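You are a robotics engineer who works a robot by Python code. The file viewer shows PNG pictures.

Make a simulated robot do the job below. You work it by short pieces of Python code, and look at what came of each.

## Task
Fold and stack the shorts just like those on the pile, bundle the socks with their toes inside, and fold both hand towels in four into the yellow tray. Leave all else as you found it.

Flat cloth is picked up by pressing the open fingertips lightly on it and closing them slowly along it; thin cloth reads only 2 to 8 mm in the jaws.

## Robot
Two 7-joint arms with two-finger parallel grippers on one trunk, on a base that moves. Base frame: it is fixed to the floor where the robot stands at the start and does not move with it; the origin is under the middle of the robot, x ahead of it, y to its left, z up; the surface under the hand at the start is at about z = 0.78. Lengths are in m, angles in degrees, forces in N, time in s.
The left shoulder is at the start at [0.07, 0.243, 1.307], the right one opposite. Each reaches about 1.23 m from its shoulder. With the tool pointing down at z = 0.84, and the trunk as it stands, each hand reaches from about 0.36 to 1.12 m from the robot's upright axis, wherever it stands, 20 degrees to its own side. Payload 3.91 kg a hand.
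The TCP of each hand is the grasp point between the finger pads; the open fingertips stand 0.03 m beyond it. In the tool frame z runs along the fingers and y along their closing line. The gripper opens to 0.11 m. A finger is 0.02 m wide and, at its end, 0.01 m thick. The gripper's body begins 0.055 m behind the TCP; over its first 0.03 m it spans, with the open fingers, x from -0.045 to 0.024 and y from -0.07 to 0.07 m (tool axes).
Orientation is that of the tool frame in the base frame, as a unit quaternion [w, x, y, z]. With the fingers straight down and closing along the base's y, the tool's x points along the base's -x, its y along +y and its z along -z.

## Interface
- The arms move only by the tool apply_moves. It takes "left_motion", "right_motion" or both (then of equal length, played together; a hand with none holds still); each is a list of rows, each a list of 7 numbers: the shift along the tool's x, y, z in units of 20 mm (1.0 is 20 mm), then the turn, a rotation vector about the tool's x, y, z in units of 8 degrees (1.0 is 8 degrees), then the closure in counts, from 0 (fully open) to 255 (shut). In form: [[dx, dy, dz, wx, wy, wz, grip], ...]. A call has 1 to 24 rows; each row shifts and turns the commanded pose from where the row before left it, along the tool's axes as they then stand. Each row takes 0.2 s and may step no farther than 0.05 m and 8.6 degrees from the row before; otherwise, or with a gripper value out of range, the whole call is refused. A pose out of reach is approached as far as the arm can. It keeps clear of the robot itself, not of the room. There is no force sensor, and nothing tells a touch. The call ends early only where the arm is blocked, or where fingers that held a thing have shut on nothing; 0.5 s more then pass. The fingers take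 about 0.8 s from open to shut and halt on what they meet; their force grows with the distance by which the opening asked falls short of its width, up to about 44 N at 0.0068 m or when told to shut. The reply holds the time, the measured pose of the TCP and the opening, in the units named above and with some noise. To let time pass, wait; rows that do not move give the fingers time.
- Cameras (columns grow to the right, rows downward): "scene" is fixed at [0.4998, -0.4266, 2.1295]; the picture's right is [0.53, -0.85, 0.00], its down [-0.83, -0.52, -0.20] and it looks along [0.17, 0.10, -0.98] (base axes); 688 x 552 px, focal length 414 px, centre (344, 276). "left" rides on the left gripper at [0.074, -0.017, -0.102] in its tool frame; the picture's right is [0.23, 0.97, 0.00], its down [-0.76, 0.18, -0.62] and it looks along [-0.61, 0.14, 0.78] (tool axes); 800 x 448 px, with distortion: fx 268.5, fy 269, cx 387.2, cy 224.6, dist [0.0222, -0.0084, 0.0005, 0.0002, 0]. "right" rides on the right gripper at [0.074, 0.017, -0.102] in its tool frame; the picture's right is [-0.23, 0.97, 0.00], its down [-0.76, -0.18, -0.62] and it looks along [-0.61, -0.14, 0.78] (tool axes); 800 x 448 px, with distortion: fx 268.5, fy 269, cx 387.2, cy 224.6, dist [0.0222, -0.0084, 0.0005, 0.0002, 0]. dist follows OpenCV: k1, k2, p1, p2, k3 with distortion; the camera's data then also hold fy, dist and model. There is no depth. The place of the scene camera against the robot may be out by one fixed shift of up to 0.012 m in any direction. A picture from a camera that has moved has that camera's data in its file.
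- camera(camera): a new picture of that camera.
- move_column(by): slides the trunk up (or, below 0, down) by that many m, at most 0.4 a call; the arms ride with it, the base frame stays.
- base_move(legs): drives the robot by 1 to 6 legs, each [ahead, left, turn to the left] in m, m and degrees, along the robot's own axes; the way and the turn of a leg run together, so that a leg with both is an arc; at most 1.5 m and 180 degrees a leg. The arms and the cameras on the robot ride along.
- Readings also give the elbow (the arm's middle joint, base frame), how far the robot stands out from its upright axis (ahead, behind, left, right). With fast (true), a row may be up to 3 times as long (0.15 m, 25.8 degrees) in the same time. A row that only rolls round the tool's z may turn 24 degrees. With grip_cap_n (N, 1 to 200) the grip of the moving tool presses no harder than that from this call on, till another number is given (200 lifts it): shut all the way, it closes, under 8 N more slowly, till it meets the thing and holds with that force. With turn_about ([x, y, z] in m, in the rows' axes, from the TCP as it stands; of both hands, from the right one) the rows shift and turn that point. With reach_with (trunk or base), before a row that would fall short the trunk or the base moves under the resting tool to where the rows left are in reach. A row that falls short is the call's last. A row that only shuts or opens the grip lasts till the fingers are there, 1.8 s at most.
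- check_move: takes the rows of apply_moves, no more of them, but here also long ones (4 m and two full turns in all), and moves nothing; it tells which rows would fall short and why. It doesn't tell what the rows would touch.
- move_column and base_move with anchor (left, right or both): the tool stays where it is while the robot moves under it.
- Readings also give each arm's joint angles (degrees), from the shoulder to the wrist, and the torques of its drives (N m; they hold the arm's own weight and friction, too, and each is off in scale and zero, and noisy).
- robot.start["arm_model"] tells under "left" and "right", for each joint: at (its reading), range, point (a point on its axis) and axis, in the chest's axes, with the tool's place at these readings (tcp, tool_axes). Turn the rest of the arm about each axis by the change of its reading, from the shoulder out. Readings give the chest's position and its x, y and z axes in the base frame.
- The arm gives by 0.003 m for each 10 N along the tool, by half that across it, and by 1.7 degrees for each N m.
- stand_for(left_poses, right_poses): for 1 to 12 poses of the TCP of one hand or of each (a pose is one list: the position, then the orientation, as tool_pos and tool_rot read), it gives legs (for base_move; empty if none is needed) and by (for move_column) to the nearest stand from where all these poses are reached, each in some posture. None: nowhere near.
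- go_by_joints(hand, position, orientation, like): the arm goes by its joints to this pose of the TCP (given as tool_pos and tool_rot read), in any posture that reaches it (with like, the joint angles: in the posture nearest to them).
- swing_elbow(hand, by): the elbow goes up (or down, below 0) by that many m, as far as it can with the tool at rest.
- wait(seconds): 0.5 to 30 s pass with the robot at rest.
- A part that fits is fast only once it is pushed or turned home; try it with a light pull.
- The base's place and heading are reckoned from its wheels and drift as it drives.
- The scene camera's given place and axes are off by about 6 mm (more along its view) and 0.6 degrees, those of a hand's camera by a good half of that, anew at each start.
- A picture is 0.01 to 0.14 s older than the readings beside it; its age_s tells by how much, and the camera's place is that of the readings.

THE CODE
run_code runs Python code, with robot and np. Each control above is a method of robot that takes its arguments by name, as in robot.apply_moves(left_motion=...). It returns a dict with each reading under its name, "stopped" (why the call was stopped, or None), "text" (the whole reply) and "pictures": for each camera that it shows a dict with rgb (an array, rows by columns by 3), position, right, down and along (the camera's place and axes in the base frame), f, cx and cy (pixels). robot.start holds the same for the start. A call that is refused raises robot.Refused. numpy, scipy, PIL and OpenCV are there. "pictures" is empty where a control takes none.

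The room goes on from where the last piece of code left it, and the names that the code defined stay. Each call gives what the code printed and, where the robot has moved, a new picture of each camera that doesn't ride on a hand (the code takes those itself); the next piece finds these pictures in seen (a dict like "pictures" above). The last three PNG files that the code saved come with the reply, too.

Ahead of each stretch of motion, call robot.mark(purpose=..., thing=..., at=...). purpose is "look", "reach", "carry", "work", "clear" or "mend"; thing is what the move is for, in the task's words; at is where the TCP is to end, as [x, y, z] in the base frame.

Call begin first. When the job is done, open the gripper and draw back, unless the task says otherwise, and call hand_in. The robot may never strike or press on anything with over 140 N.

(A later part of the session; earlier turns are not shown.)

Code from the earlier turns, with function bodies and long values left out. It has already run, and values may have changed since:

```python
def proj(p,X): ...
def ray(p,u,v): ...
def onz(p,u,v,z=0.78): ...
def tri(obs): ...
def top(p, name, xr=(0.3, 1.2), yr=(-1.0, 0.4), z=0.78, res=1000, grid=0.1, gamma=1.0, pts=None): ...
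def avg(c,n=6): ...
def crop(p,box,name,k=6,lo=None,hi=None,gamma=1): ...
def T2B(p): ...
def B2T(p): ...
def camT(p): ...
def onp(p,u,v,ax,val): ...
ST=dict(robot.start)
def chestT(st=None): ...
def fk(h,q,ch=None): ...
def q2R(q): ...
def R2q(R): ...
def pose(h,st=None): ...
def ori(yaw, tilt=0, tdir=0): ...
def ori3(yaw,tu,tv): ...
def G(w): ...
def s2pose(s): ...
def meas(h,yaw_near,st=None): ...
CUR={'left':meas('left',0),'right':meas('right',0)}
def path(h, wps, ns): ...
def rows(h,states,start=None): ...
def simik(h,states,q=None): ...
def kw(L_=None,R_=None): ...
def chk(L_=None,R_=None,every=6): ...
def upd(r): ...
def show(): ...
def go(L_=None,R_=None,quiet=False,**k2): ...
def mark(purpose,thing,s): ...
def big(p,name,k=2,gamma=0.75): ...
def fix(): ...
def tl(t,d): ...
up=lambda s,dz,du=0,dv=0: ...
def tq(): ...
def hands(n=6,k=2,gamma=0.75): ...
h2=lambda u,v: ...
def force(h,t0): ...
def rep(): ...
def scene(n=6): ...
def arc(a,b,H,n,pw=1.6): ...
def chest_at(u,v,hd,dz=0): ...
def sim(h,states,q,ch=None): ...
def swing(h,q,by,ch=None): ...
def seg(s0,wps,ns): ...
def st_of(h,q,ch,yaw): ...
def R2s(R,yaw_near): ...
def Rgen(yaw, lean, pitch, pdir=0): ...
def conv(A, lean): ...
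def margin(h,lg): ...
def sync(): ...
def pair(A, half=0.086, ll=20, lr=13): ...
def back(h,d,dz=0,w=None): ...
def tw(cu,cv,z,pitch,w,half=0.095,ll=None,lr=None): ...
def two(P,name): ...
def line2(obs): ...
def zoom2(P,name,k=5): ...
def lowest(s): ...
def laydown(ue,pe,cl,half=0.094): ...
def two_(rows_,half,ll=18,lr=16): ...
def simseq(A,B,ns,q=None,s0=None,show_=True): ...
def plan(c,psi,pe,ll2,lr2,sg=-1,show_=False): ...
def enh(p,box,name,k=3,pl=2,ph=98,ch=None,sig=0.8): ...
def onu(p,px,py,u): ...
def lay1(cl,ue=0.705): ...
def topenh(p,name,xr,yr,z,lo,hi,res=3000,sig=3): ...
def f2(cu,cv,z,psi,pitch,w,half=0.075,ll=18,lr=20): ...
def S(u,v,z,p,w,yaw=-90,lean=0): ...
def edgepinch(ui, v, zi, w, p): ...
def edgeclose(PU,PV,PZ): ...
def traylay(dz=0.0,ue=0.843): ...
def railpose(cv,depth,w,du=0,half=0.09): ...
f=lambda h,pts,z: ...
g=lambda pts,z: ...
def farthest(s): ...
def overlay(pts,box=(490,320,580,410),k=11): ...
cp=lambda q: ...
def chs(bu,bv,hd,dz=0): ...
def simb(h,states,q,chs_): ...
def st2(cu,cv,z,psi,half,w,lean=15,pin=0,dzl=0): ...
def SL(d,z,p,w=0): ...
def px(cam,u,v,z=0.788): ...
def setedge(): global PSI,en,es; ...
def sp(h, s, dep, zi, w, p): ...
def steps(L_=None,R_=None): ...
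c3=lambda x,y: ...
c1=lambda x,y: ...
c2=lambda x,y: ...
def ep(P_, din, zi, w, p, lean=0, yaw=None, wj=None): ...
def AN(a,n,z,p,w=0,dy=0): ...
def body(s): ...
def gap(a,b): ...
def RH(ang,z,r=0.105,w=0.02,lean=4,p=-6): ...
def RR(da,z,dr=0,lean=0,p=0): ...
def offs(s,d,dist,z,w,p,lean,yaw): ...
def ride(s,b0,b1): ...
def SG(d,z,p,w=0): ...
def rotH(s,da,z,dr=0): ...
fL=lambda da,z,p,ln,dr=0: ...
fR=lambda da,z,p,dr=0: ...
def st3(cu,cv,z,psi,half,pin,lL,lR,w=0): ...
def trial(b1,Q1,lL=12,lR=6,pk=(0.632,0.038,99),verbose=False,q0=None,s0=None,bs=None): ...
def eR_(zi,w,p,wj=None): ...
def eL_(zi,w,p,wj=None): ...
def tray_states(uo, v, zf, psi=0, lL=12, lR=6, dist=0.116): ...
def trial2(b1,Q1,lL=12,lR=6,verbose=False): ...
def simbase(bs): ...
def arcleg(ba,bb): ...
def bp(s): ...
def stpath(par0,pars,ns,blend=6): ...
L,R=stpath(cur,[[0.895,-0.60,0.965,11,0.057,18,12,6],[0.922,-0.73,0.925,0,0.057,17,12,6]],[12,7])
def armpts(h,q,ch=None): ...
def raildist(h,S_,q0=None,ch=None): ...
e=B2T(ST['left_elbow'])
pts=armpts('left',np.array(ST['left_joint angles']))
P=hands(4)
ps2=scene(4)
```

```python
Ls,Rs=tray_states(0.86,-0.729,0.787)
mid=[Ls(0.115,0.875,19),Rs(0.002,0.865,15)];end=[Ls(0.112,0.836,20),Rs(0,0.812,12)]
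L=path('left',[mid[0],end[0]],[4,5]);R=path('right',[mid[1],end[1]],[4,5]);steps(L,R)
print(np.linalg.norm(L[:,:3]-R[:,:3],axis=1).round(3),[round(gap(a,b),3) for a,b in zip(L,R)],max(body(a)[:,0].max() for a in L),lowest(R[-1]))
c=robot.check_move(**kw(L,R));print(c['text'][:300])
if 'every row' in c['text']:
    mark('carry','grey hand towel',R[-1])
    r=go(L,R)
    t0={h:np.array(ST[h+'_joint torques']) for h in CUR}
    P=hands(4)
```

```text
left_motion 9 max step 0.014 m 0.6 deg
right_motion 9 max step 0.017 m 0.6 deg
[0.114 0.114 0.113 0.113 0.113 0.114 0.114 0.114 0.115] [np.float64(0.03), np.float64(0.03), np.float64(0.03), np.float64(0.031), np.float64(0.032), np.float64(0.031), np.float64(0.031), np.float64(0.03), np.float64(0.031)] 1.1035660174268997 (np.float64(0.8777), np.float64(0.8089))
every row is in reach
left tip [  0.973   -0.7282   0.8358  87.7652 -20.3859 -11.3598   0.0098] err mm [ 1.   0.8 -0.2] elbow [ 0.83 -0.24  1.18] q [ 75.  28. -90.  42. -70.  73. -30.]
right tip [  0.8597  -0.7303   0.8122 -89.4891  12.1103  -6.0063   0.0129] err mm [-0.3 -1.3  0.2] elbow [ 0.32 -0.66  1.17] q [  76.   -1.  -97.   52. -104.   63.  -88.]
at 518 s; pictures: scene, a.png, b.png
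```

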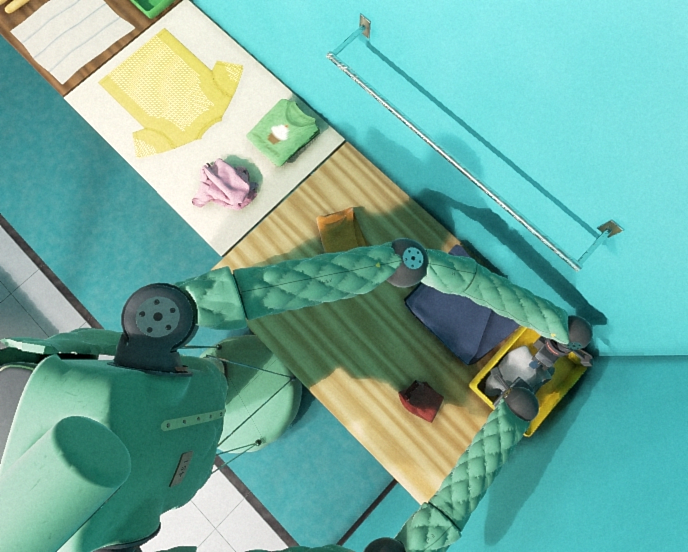

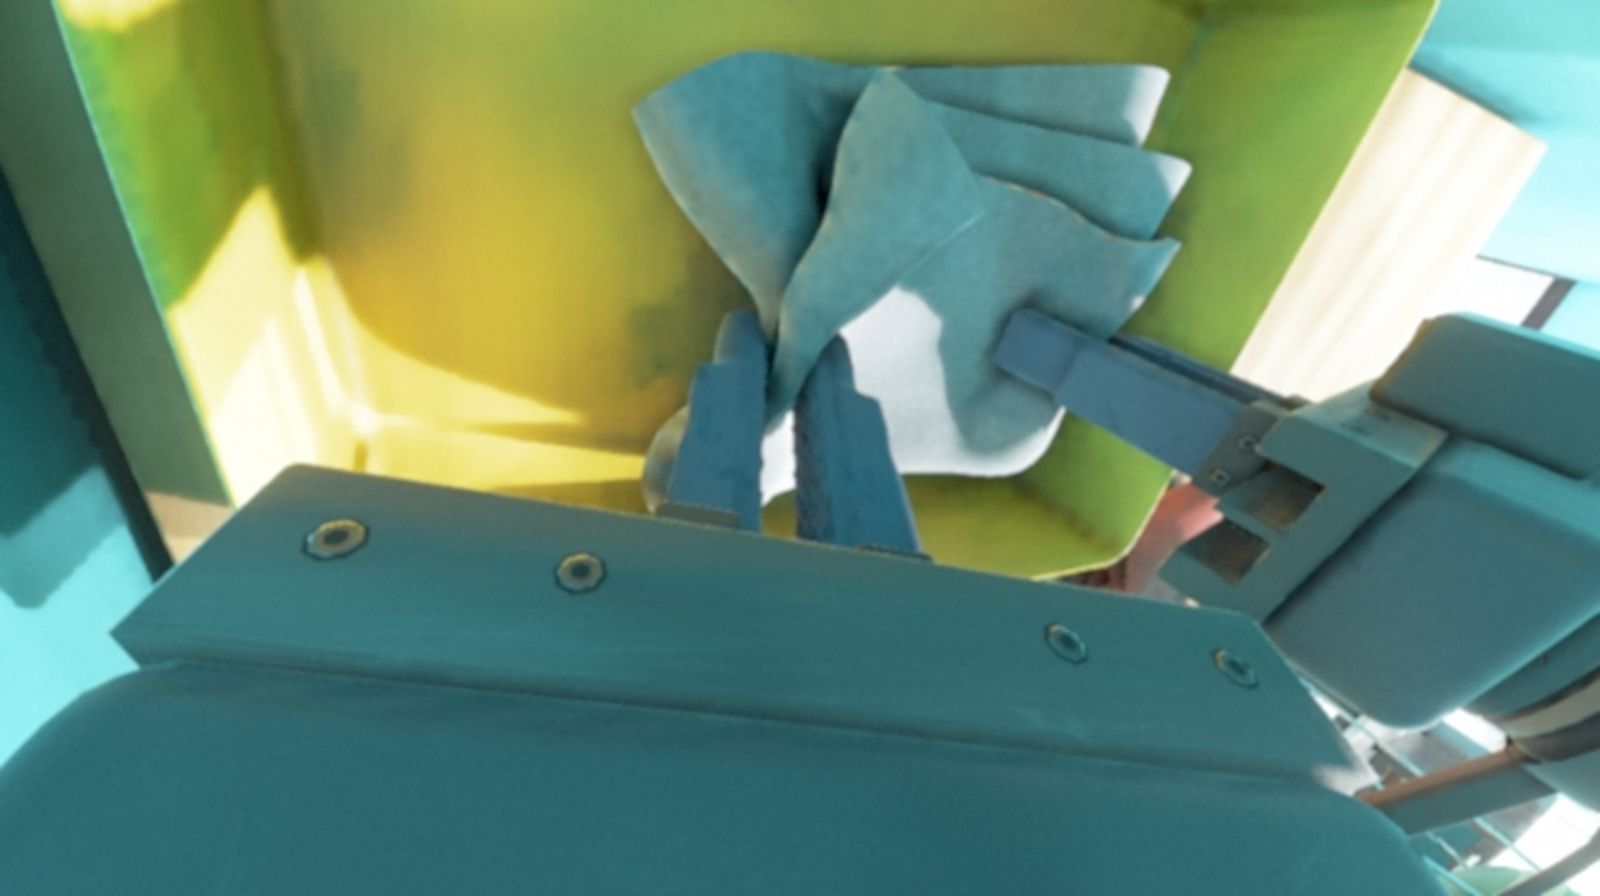

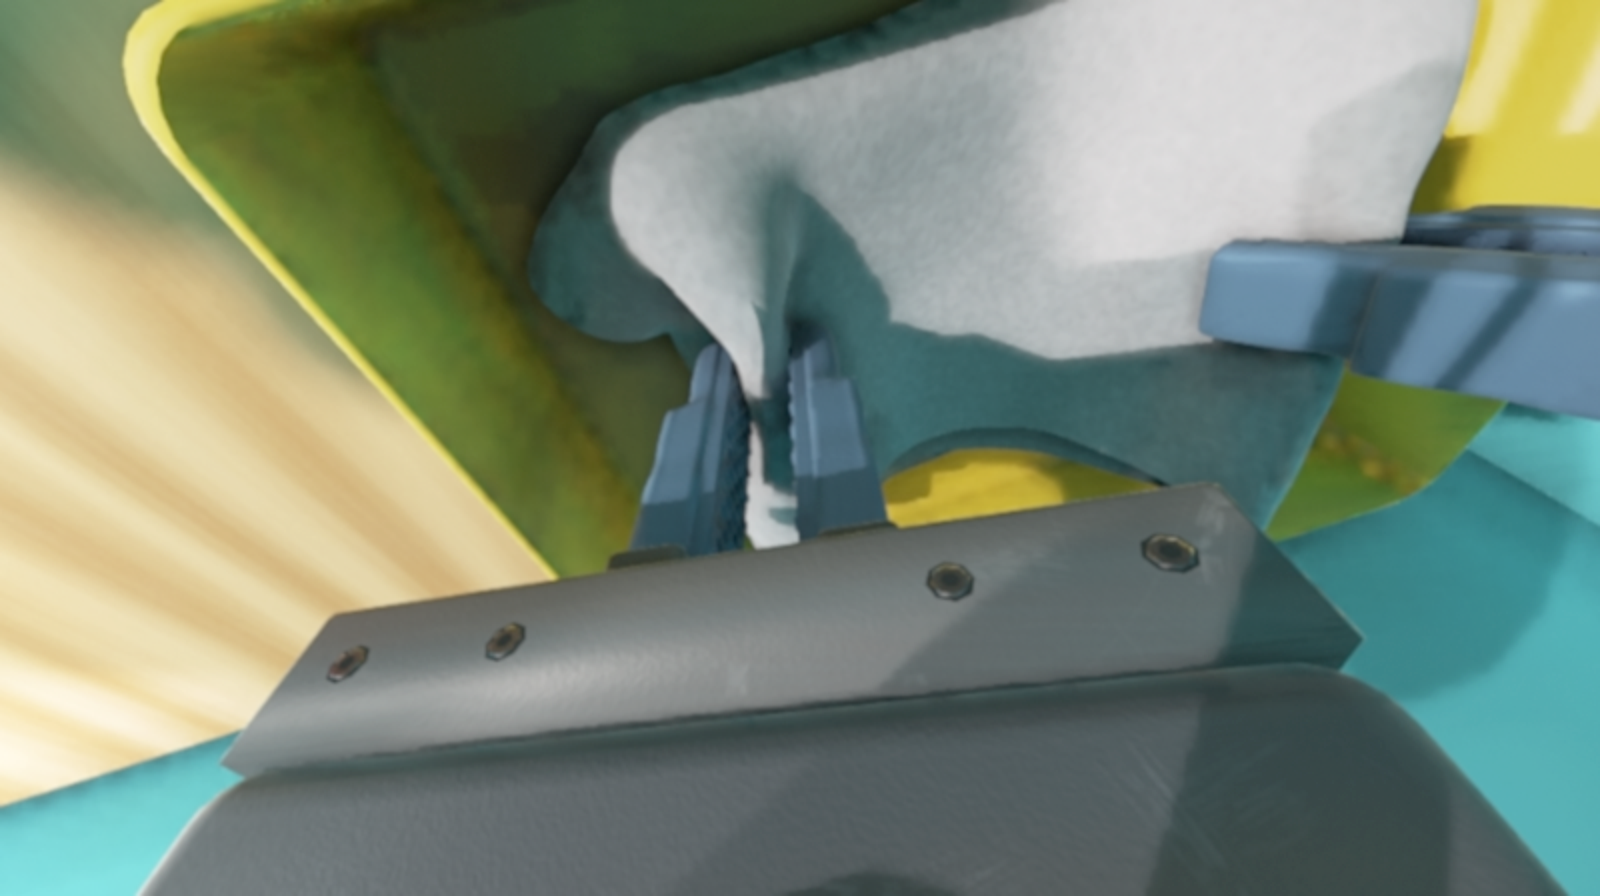

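```python
L=path('left',[Ls(0.115,0.826,20)],[4]);R=path('right',[Rs(0.003,0.800,12)],[4])
mark('carry','grey hand towel',R[-1])
r=go(L,R,quiet=True);rep()
P=hands(4)
```

```text
left cmd z 0.8260 meas z 0.8264 err [-0.6 -1.2  0.4] F [-1.6  2.3  1.3] w 0.0098
right cmd z 0.8000 meas z 0.8037 err [-0.6 -1.6  3.7] F [-4.7 -0.1 10.5] w 0.0129
at 520 s; pictures: scene, a.png, b.png
```

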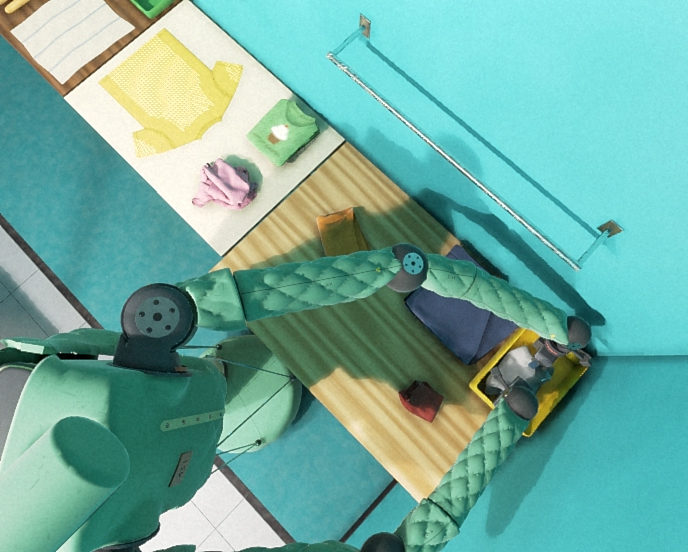

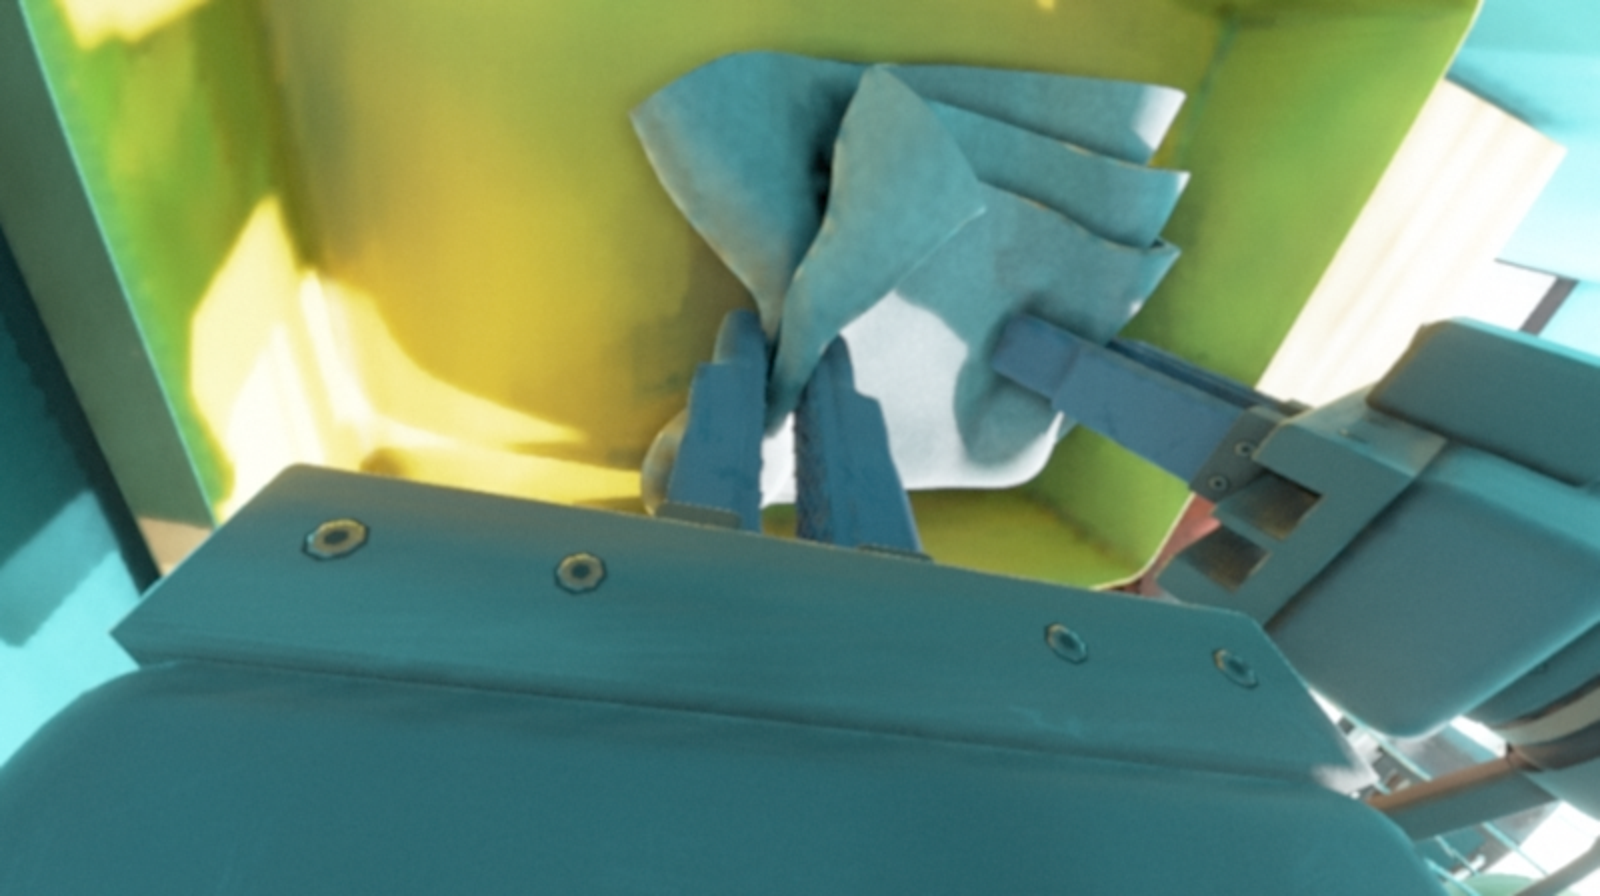

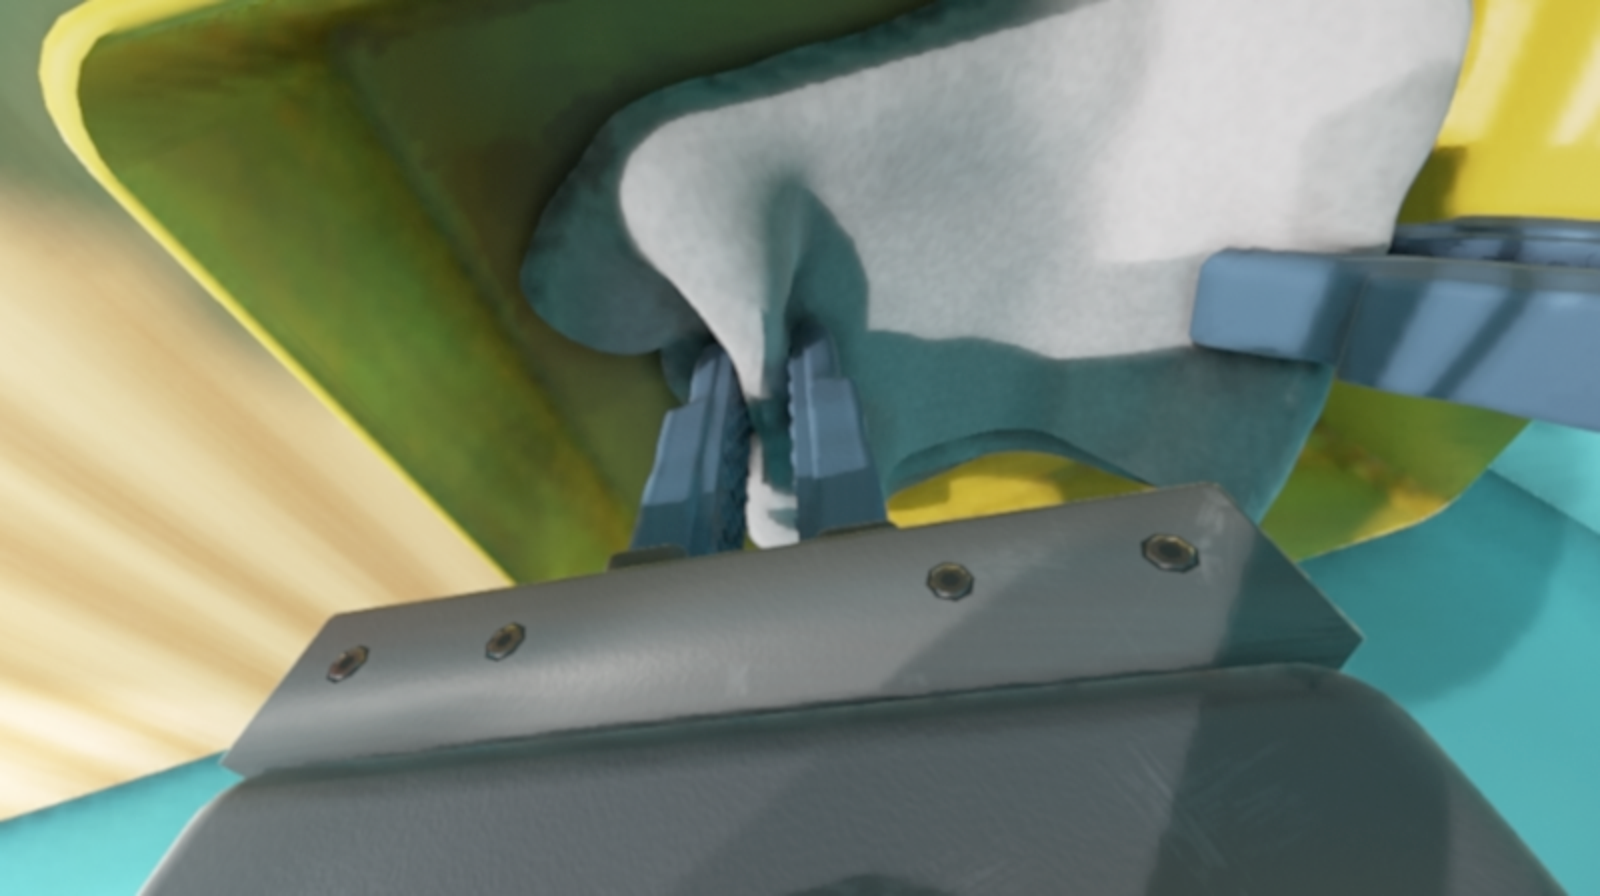

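```python
def Rpin(w,uo=0.8566-0.86,zo=0.7990,p=12):
    return Rs(uo+w/2*np.cos(np.radians(p)),zo+w/2*np.sin(np.radians(p)),p,w)
ws=[0.014,0.02,0.027,0.034,0.041,0.048,0.054,0.058,0.06,0.06]
du=[0.115,0.115,0.118,0.124,0.130,0.136,0.142,0.147,0.151,0.153]
R=[Rpin(w) for w in ws]
L=[Ls(d,z,p) for d,z,p in zip(du,np.linspace(0.826,0.818,10),np.linspace(19.5,10,10))]
steps(L,R);print([round(gap(a,b),3) for a,b in zip(L,R)],max(body(a)[:,0].max() for a in L),lowest(L[-1]),lowest(R[-1]))
c=robot.check_move(**kw(L,R));print(c['text'][:300])
if 'every row' in c['text']:
    mark('work','grey hand towel, draw flat in the tray',L[-1])
    r=go(L,R,quiet=True);rep()
    P=hands(4)
```

```text
left_motion 10 max step 0.006 m 1.1 deg
right_motion 10 max step 0.004 m 0.0 deg
[np.float64(0.029), np.float64(0.025), np.float64(0.021), np.float64(0.021), np.float64(0.021), np.float64(0.021), np.float64(0.023), np.float64(0.024), np.float64(0.024), np.float64(0.024)] 1.107240684386178 (np.float64(0.8786), np.float64(0.8142)) (np.float64(0.8709), np.float64(0.7959))
every row is in reach
left cmd z 0.8180 meas z 0.8190 err [-1.  -0.9  1. ] F [-6.1  8.9  4.9] w 0.0095
right cmd z 0.8052 meas z 0.8054 err [-0.9 -1.5  0.2] F [-3.4 -0.   1.5] w 0.0605
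at 522 s; pictures: scene, a.png, b.png
```

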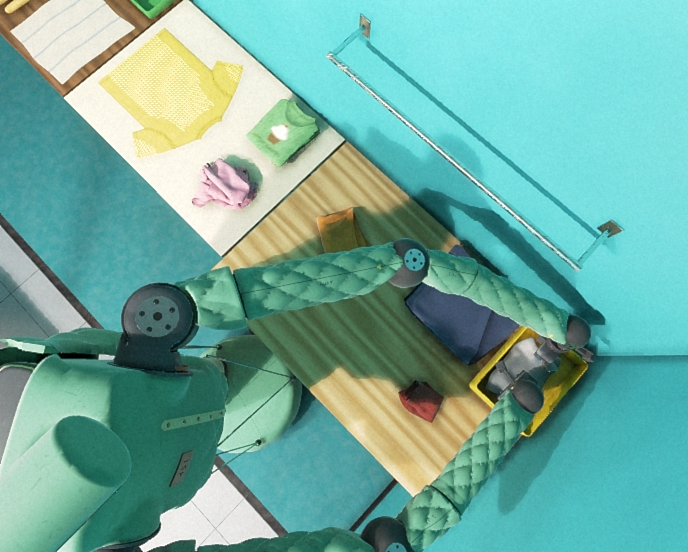

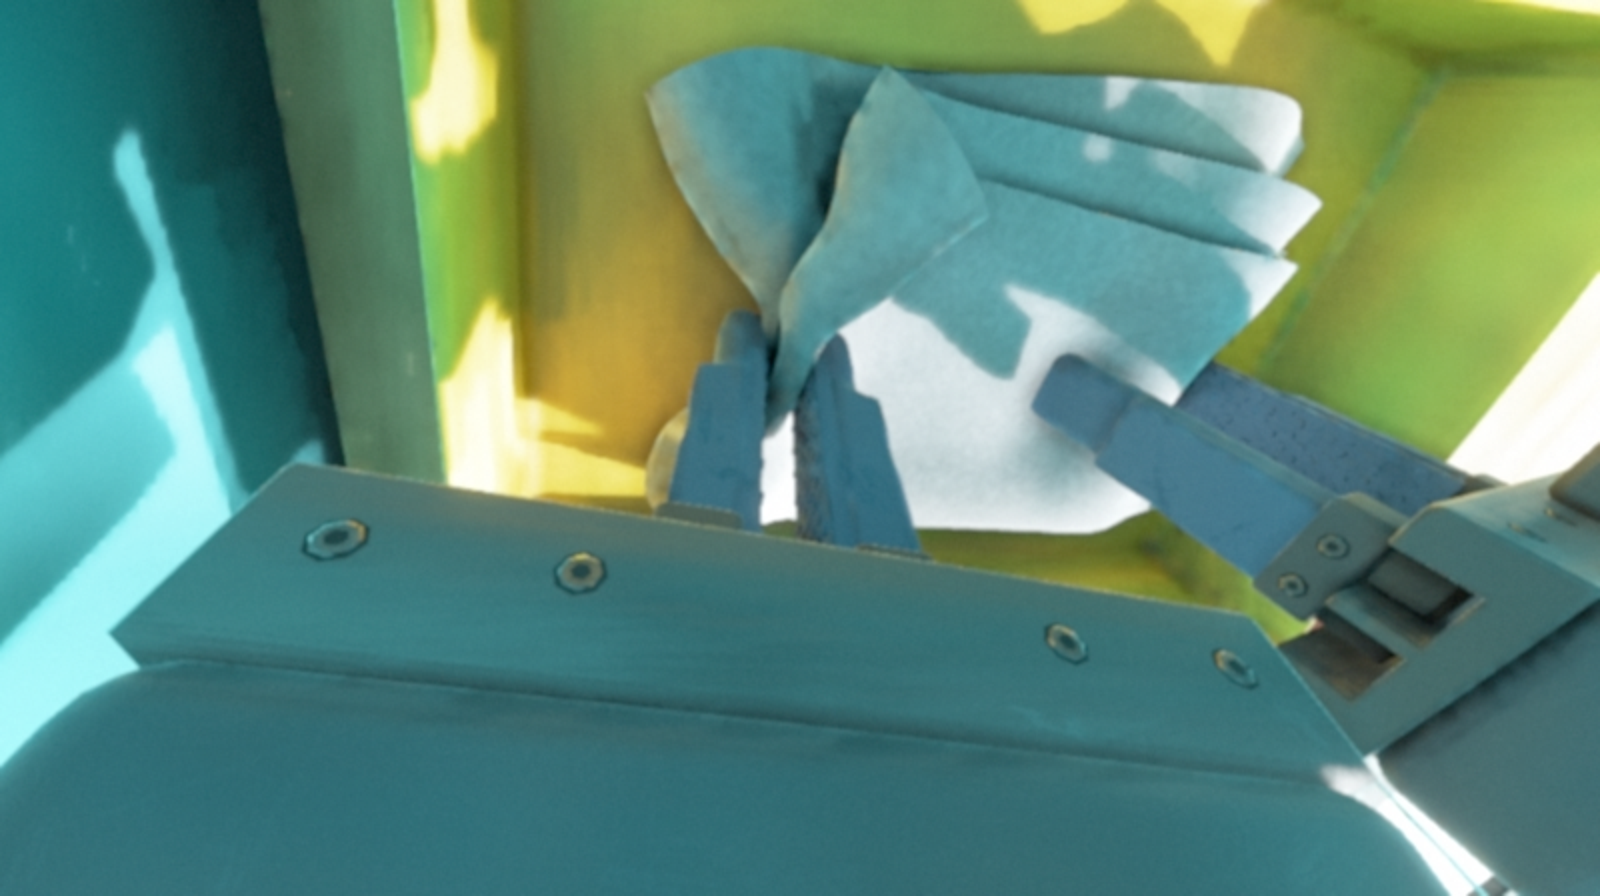

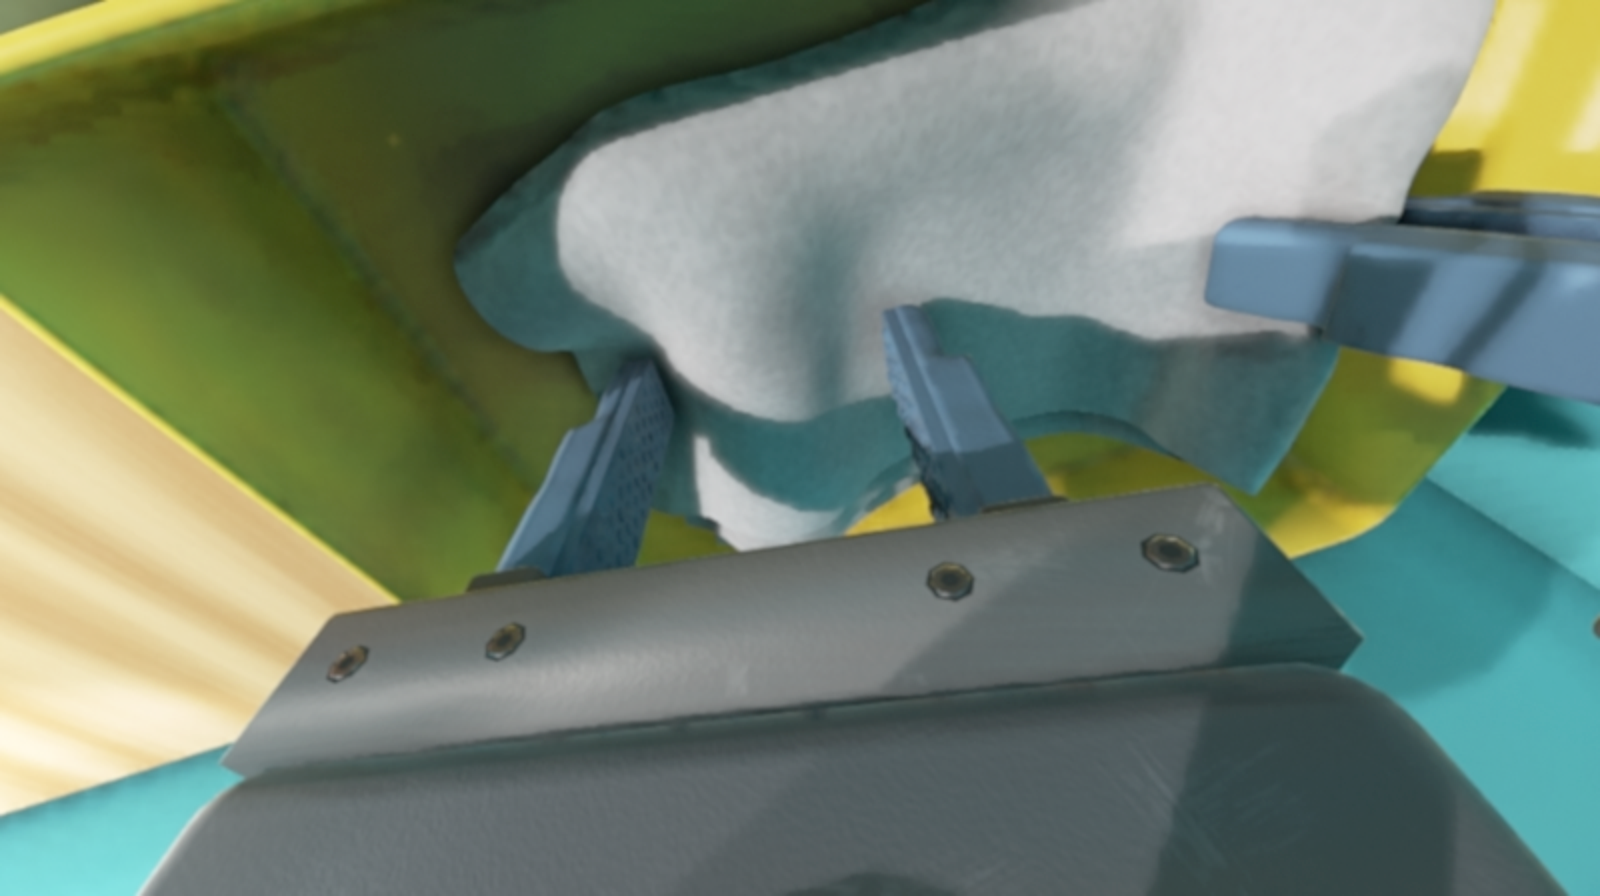

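```python
R=path('right',[Rpin(0.06,zo=0.7975)],[6])
L=path('left',[Ls(0.162,0.815,6),Ls(0.168,0.809,3)],[3,3])
steps(L,R);print([round(gap(a,b),3) for a,b in zip(L,R)],max(body(a)[:,0].max() for a in L),lowest(L[-1]),lowest(R[-1]))
c=robot.check_move(**kw(L,R));print(c['text'][:300])
if 'every row' in c['text'] and min(gap(a,b) for a,b in zip(L,R))>0.015:
    mark('work','grey hand towel, draw flat in the tray',L[-1])
    r=go(L,R,quiet=True);rep()
    P=hands(4)
```

```text
left_motion 6 max step 0.003 m 1.4 deg
right_motion 6 max step 0.000 m 0.0 deg
[np.float64(0.024), np.float64(0.024), np.float64(0.025), np.float64(0.025), np.float64(0.026), np.float64(0.026)] 1.1052052329005742 (np.float64(0.8791), np.float64(0.8064)) (np.float64(0.8694), np.float64(0.7944))
every row is in reach
left cmd z 0.8090 meas z 0.8100 err [-1.2 -1.2  1. ] F [-8.   9.2  6.5] w 0.0095
right cmd z 0.8037 meas z 0.8038 err [-1.1 -2.   0.1] F [-2.2 -0.5  0.4] w 0.0577
at 524 s; pictures: scene, a.png, b.png
```

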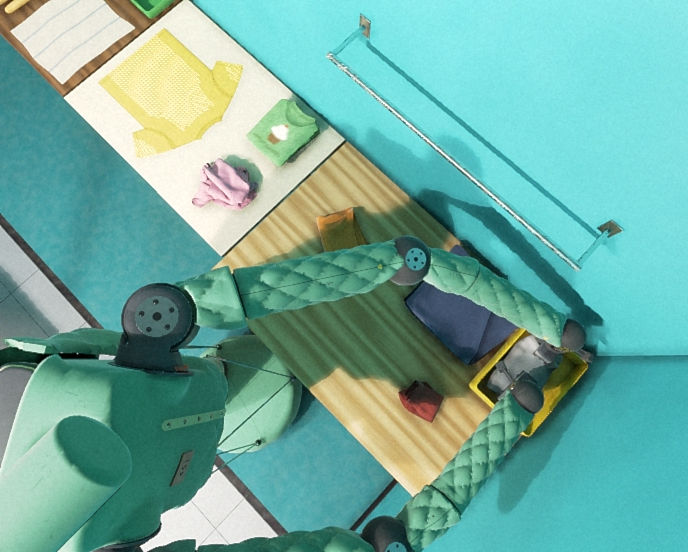

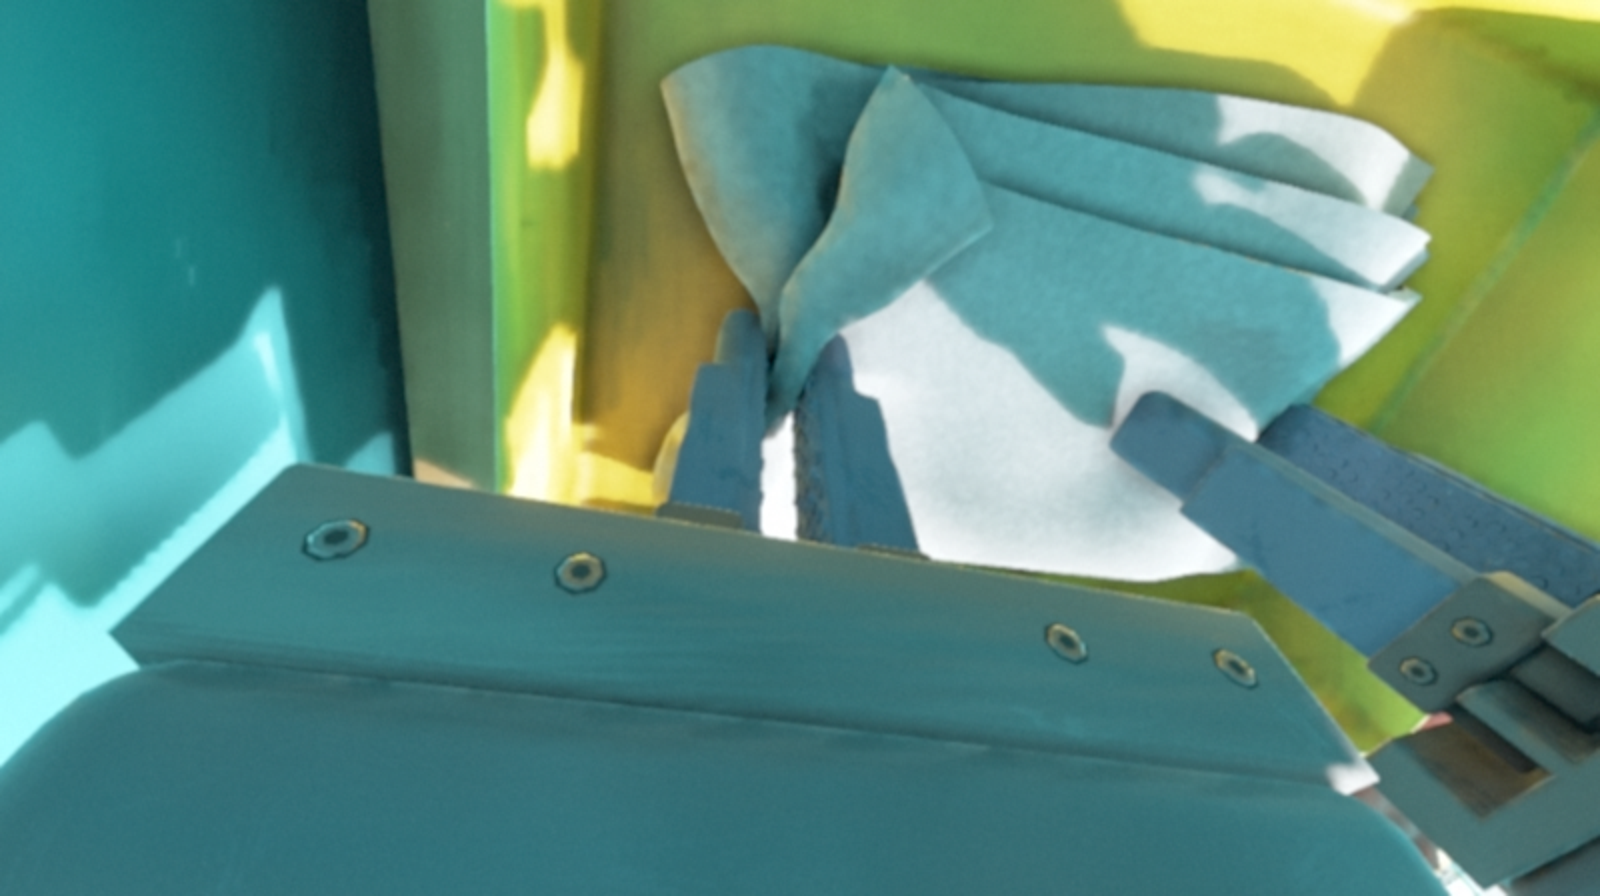

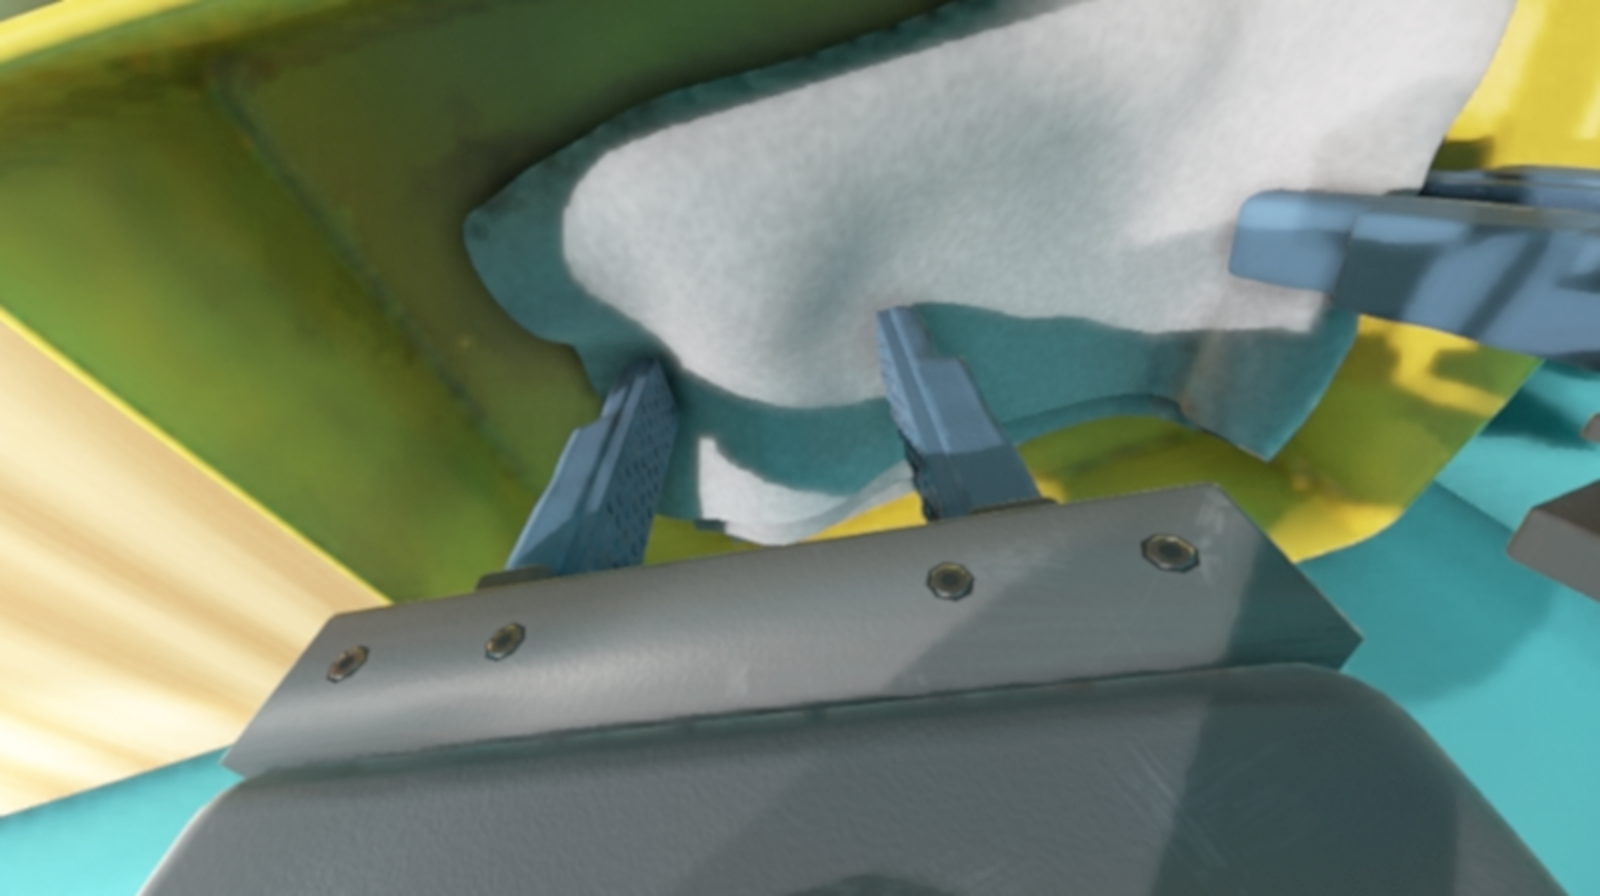

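```python
L=[Ls(0.168+(w-0.0095)/2,0.809,3,w) for w in (0.015,0.021,0.027,0.027)]
L=np.array(L+[Ls(0.1765,z,3,0.027) for z in (0.815,0.825,0.84,0.855)])
steps(L,None)
mark('clear','grey hand towel',L[-1])
r=go(L,None,quiet=True);rep()
P=hands(4)
```

```text
left_motion 8 max step 0.015 m 0.0 deg
left cmd z 0.8550 meas z 0.8556 err [-0.9 -0.9  0.6] F [-8.5 11.8  5.8] w 0.0269
right cmd z 0.8037 meas z 0.8040 err [-1.  -1.7  0.3] F [-2.  -0.4 -0.3] w 0.0605
at 527 s; pictures: scene, a.png, b.png
```

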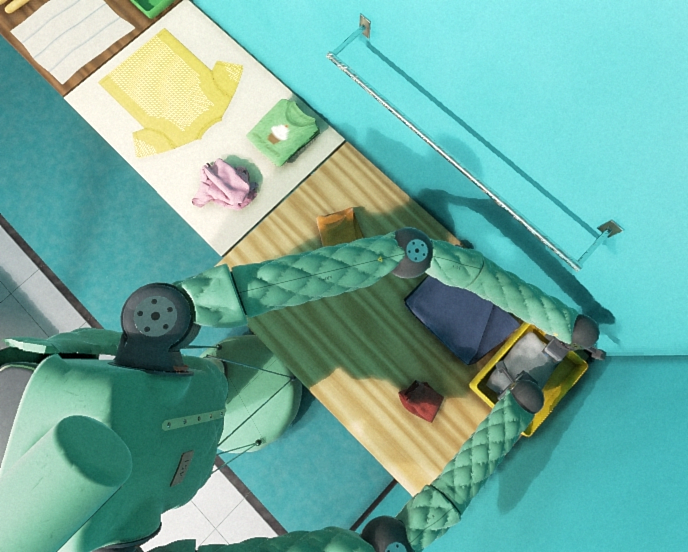

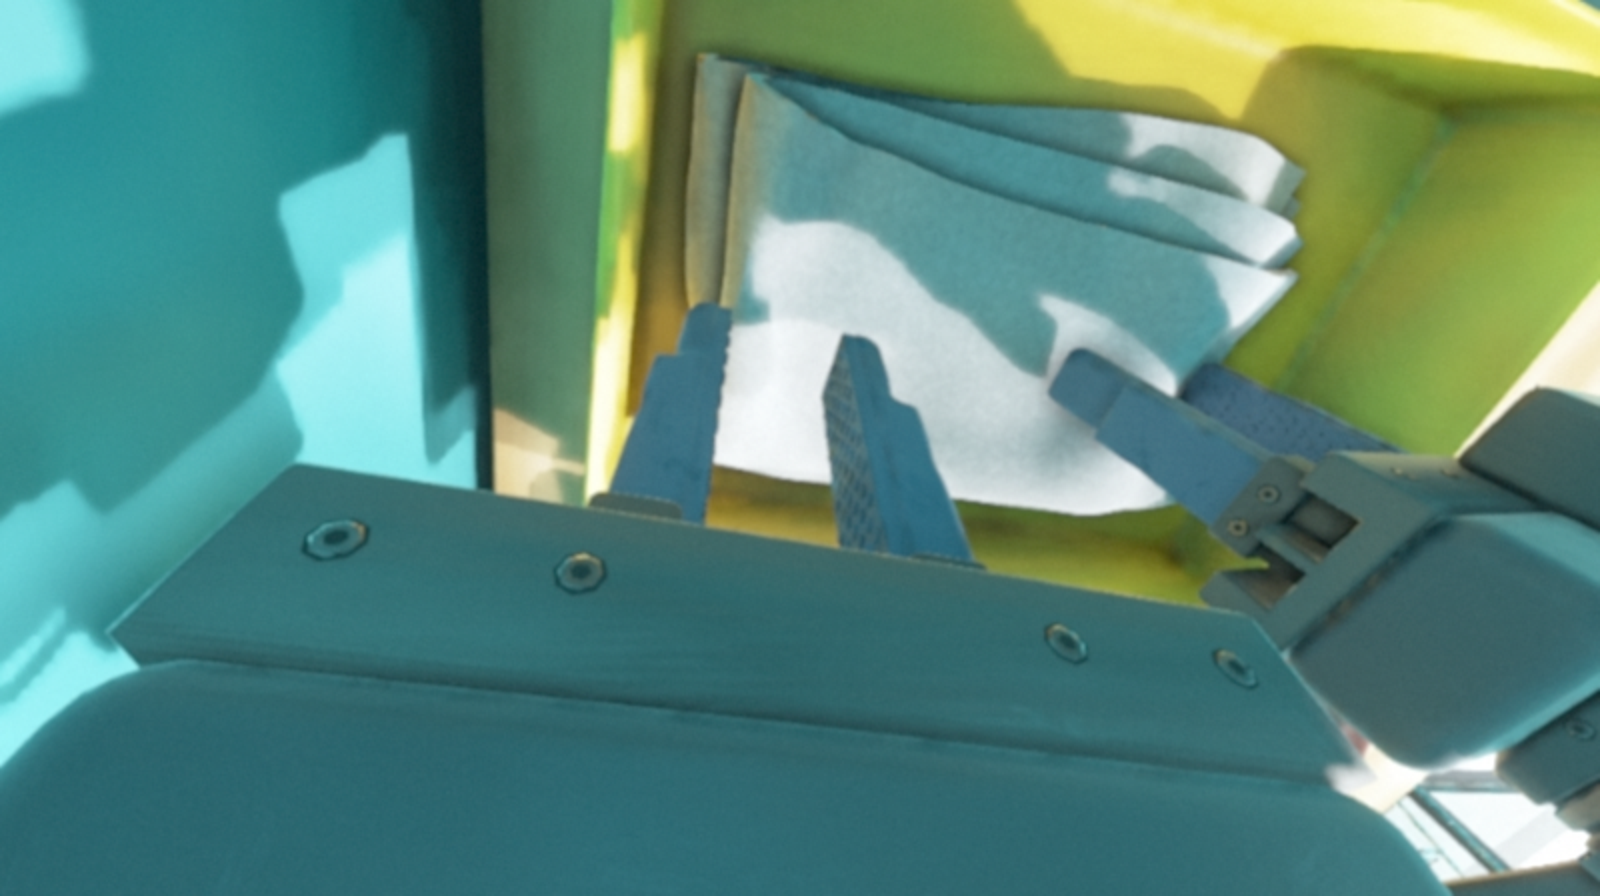

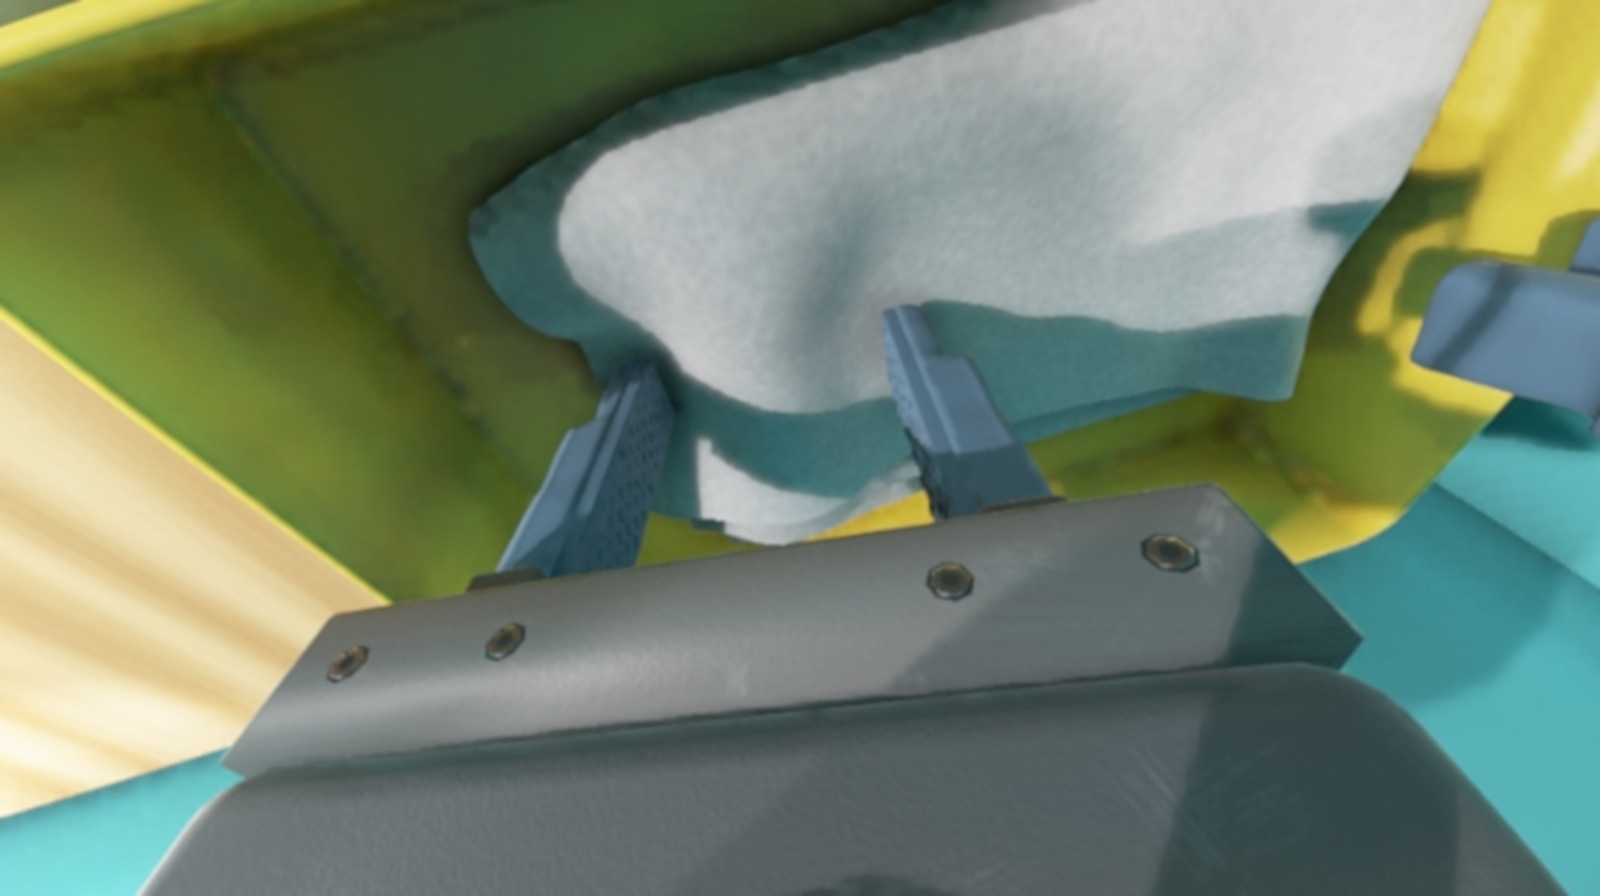

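```python
R=path('right',[Rpin(0.06,uo=-0.005,zo=0.815),Rpin(0.06,uo=-0.02,zo=0.885,p=14)],[3,4])
L=path('left',[Ls(0.160,0.915,10,0.045)],[7])
print([round(gap(a,b),3) for a,b in zip(L,R)],max(body(a)[:,0].max() for a in L))
mark('clear','grey hand towel',R[-1])
r=go(L,R)
P=hands(6)
top(P['left'],'c.png',xr=(0.78,1.1),yr=(-0.87,-0.62),z=0.80,res=3000,grid=0.02,gamma=0.8);
```

```text
[np.float64(0.043), np.float64(0.043), np.float64(0.044), np.float64(0.045), np.float64(0.047), np.float64(0.05), np.float64(0.052)] 1.1130410457192998
left tip [  1.0193  -0.7295   0.9154  88.8329 -10.1382 -11.7632   0.0448] err mm [-0.7 -0.5  0.4] elbow [ 0.85 -0.22  1.24] q [ 82.  31. -95.  47. -75.  71. -24.]
right tip [  0.868   -0.7302   0.8926 -89.3432  14.0057  -6.0256   0.0605] err mm [-1.1 -1.2  0.3] elbow [ 0.31 -0.68  1.21] q [  80.    2.  -96.   57. -103.   66.  -86.]
at 528 s; pictures: scene, a.png, b.png, c.png
```

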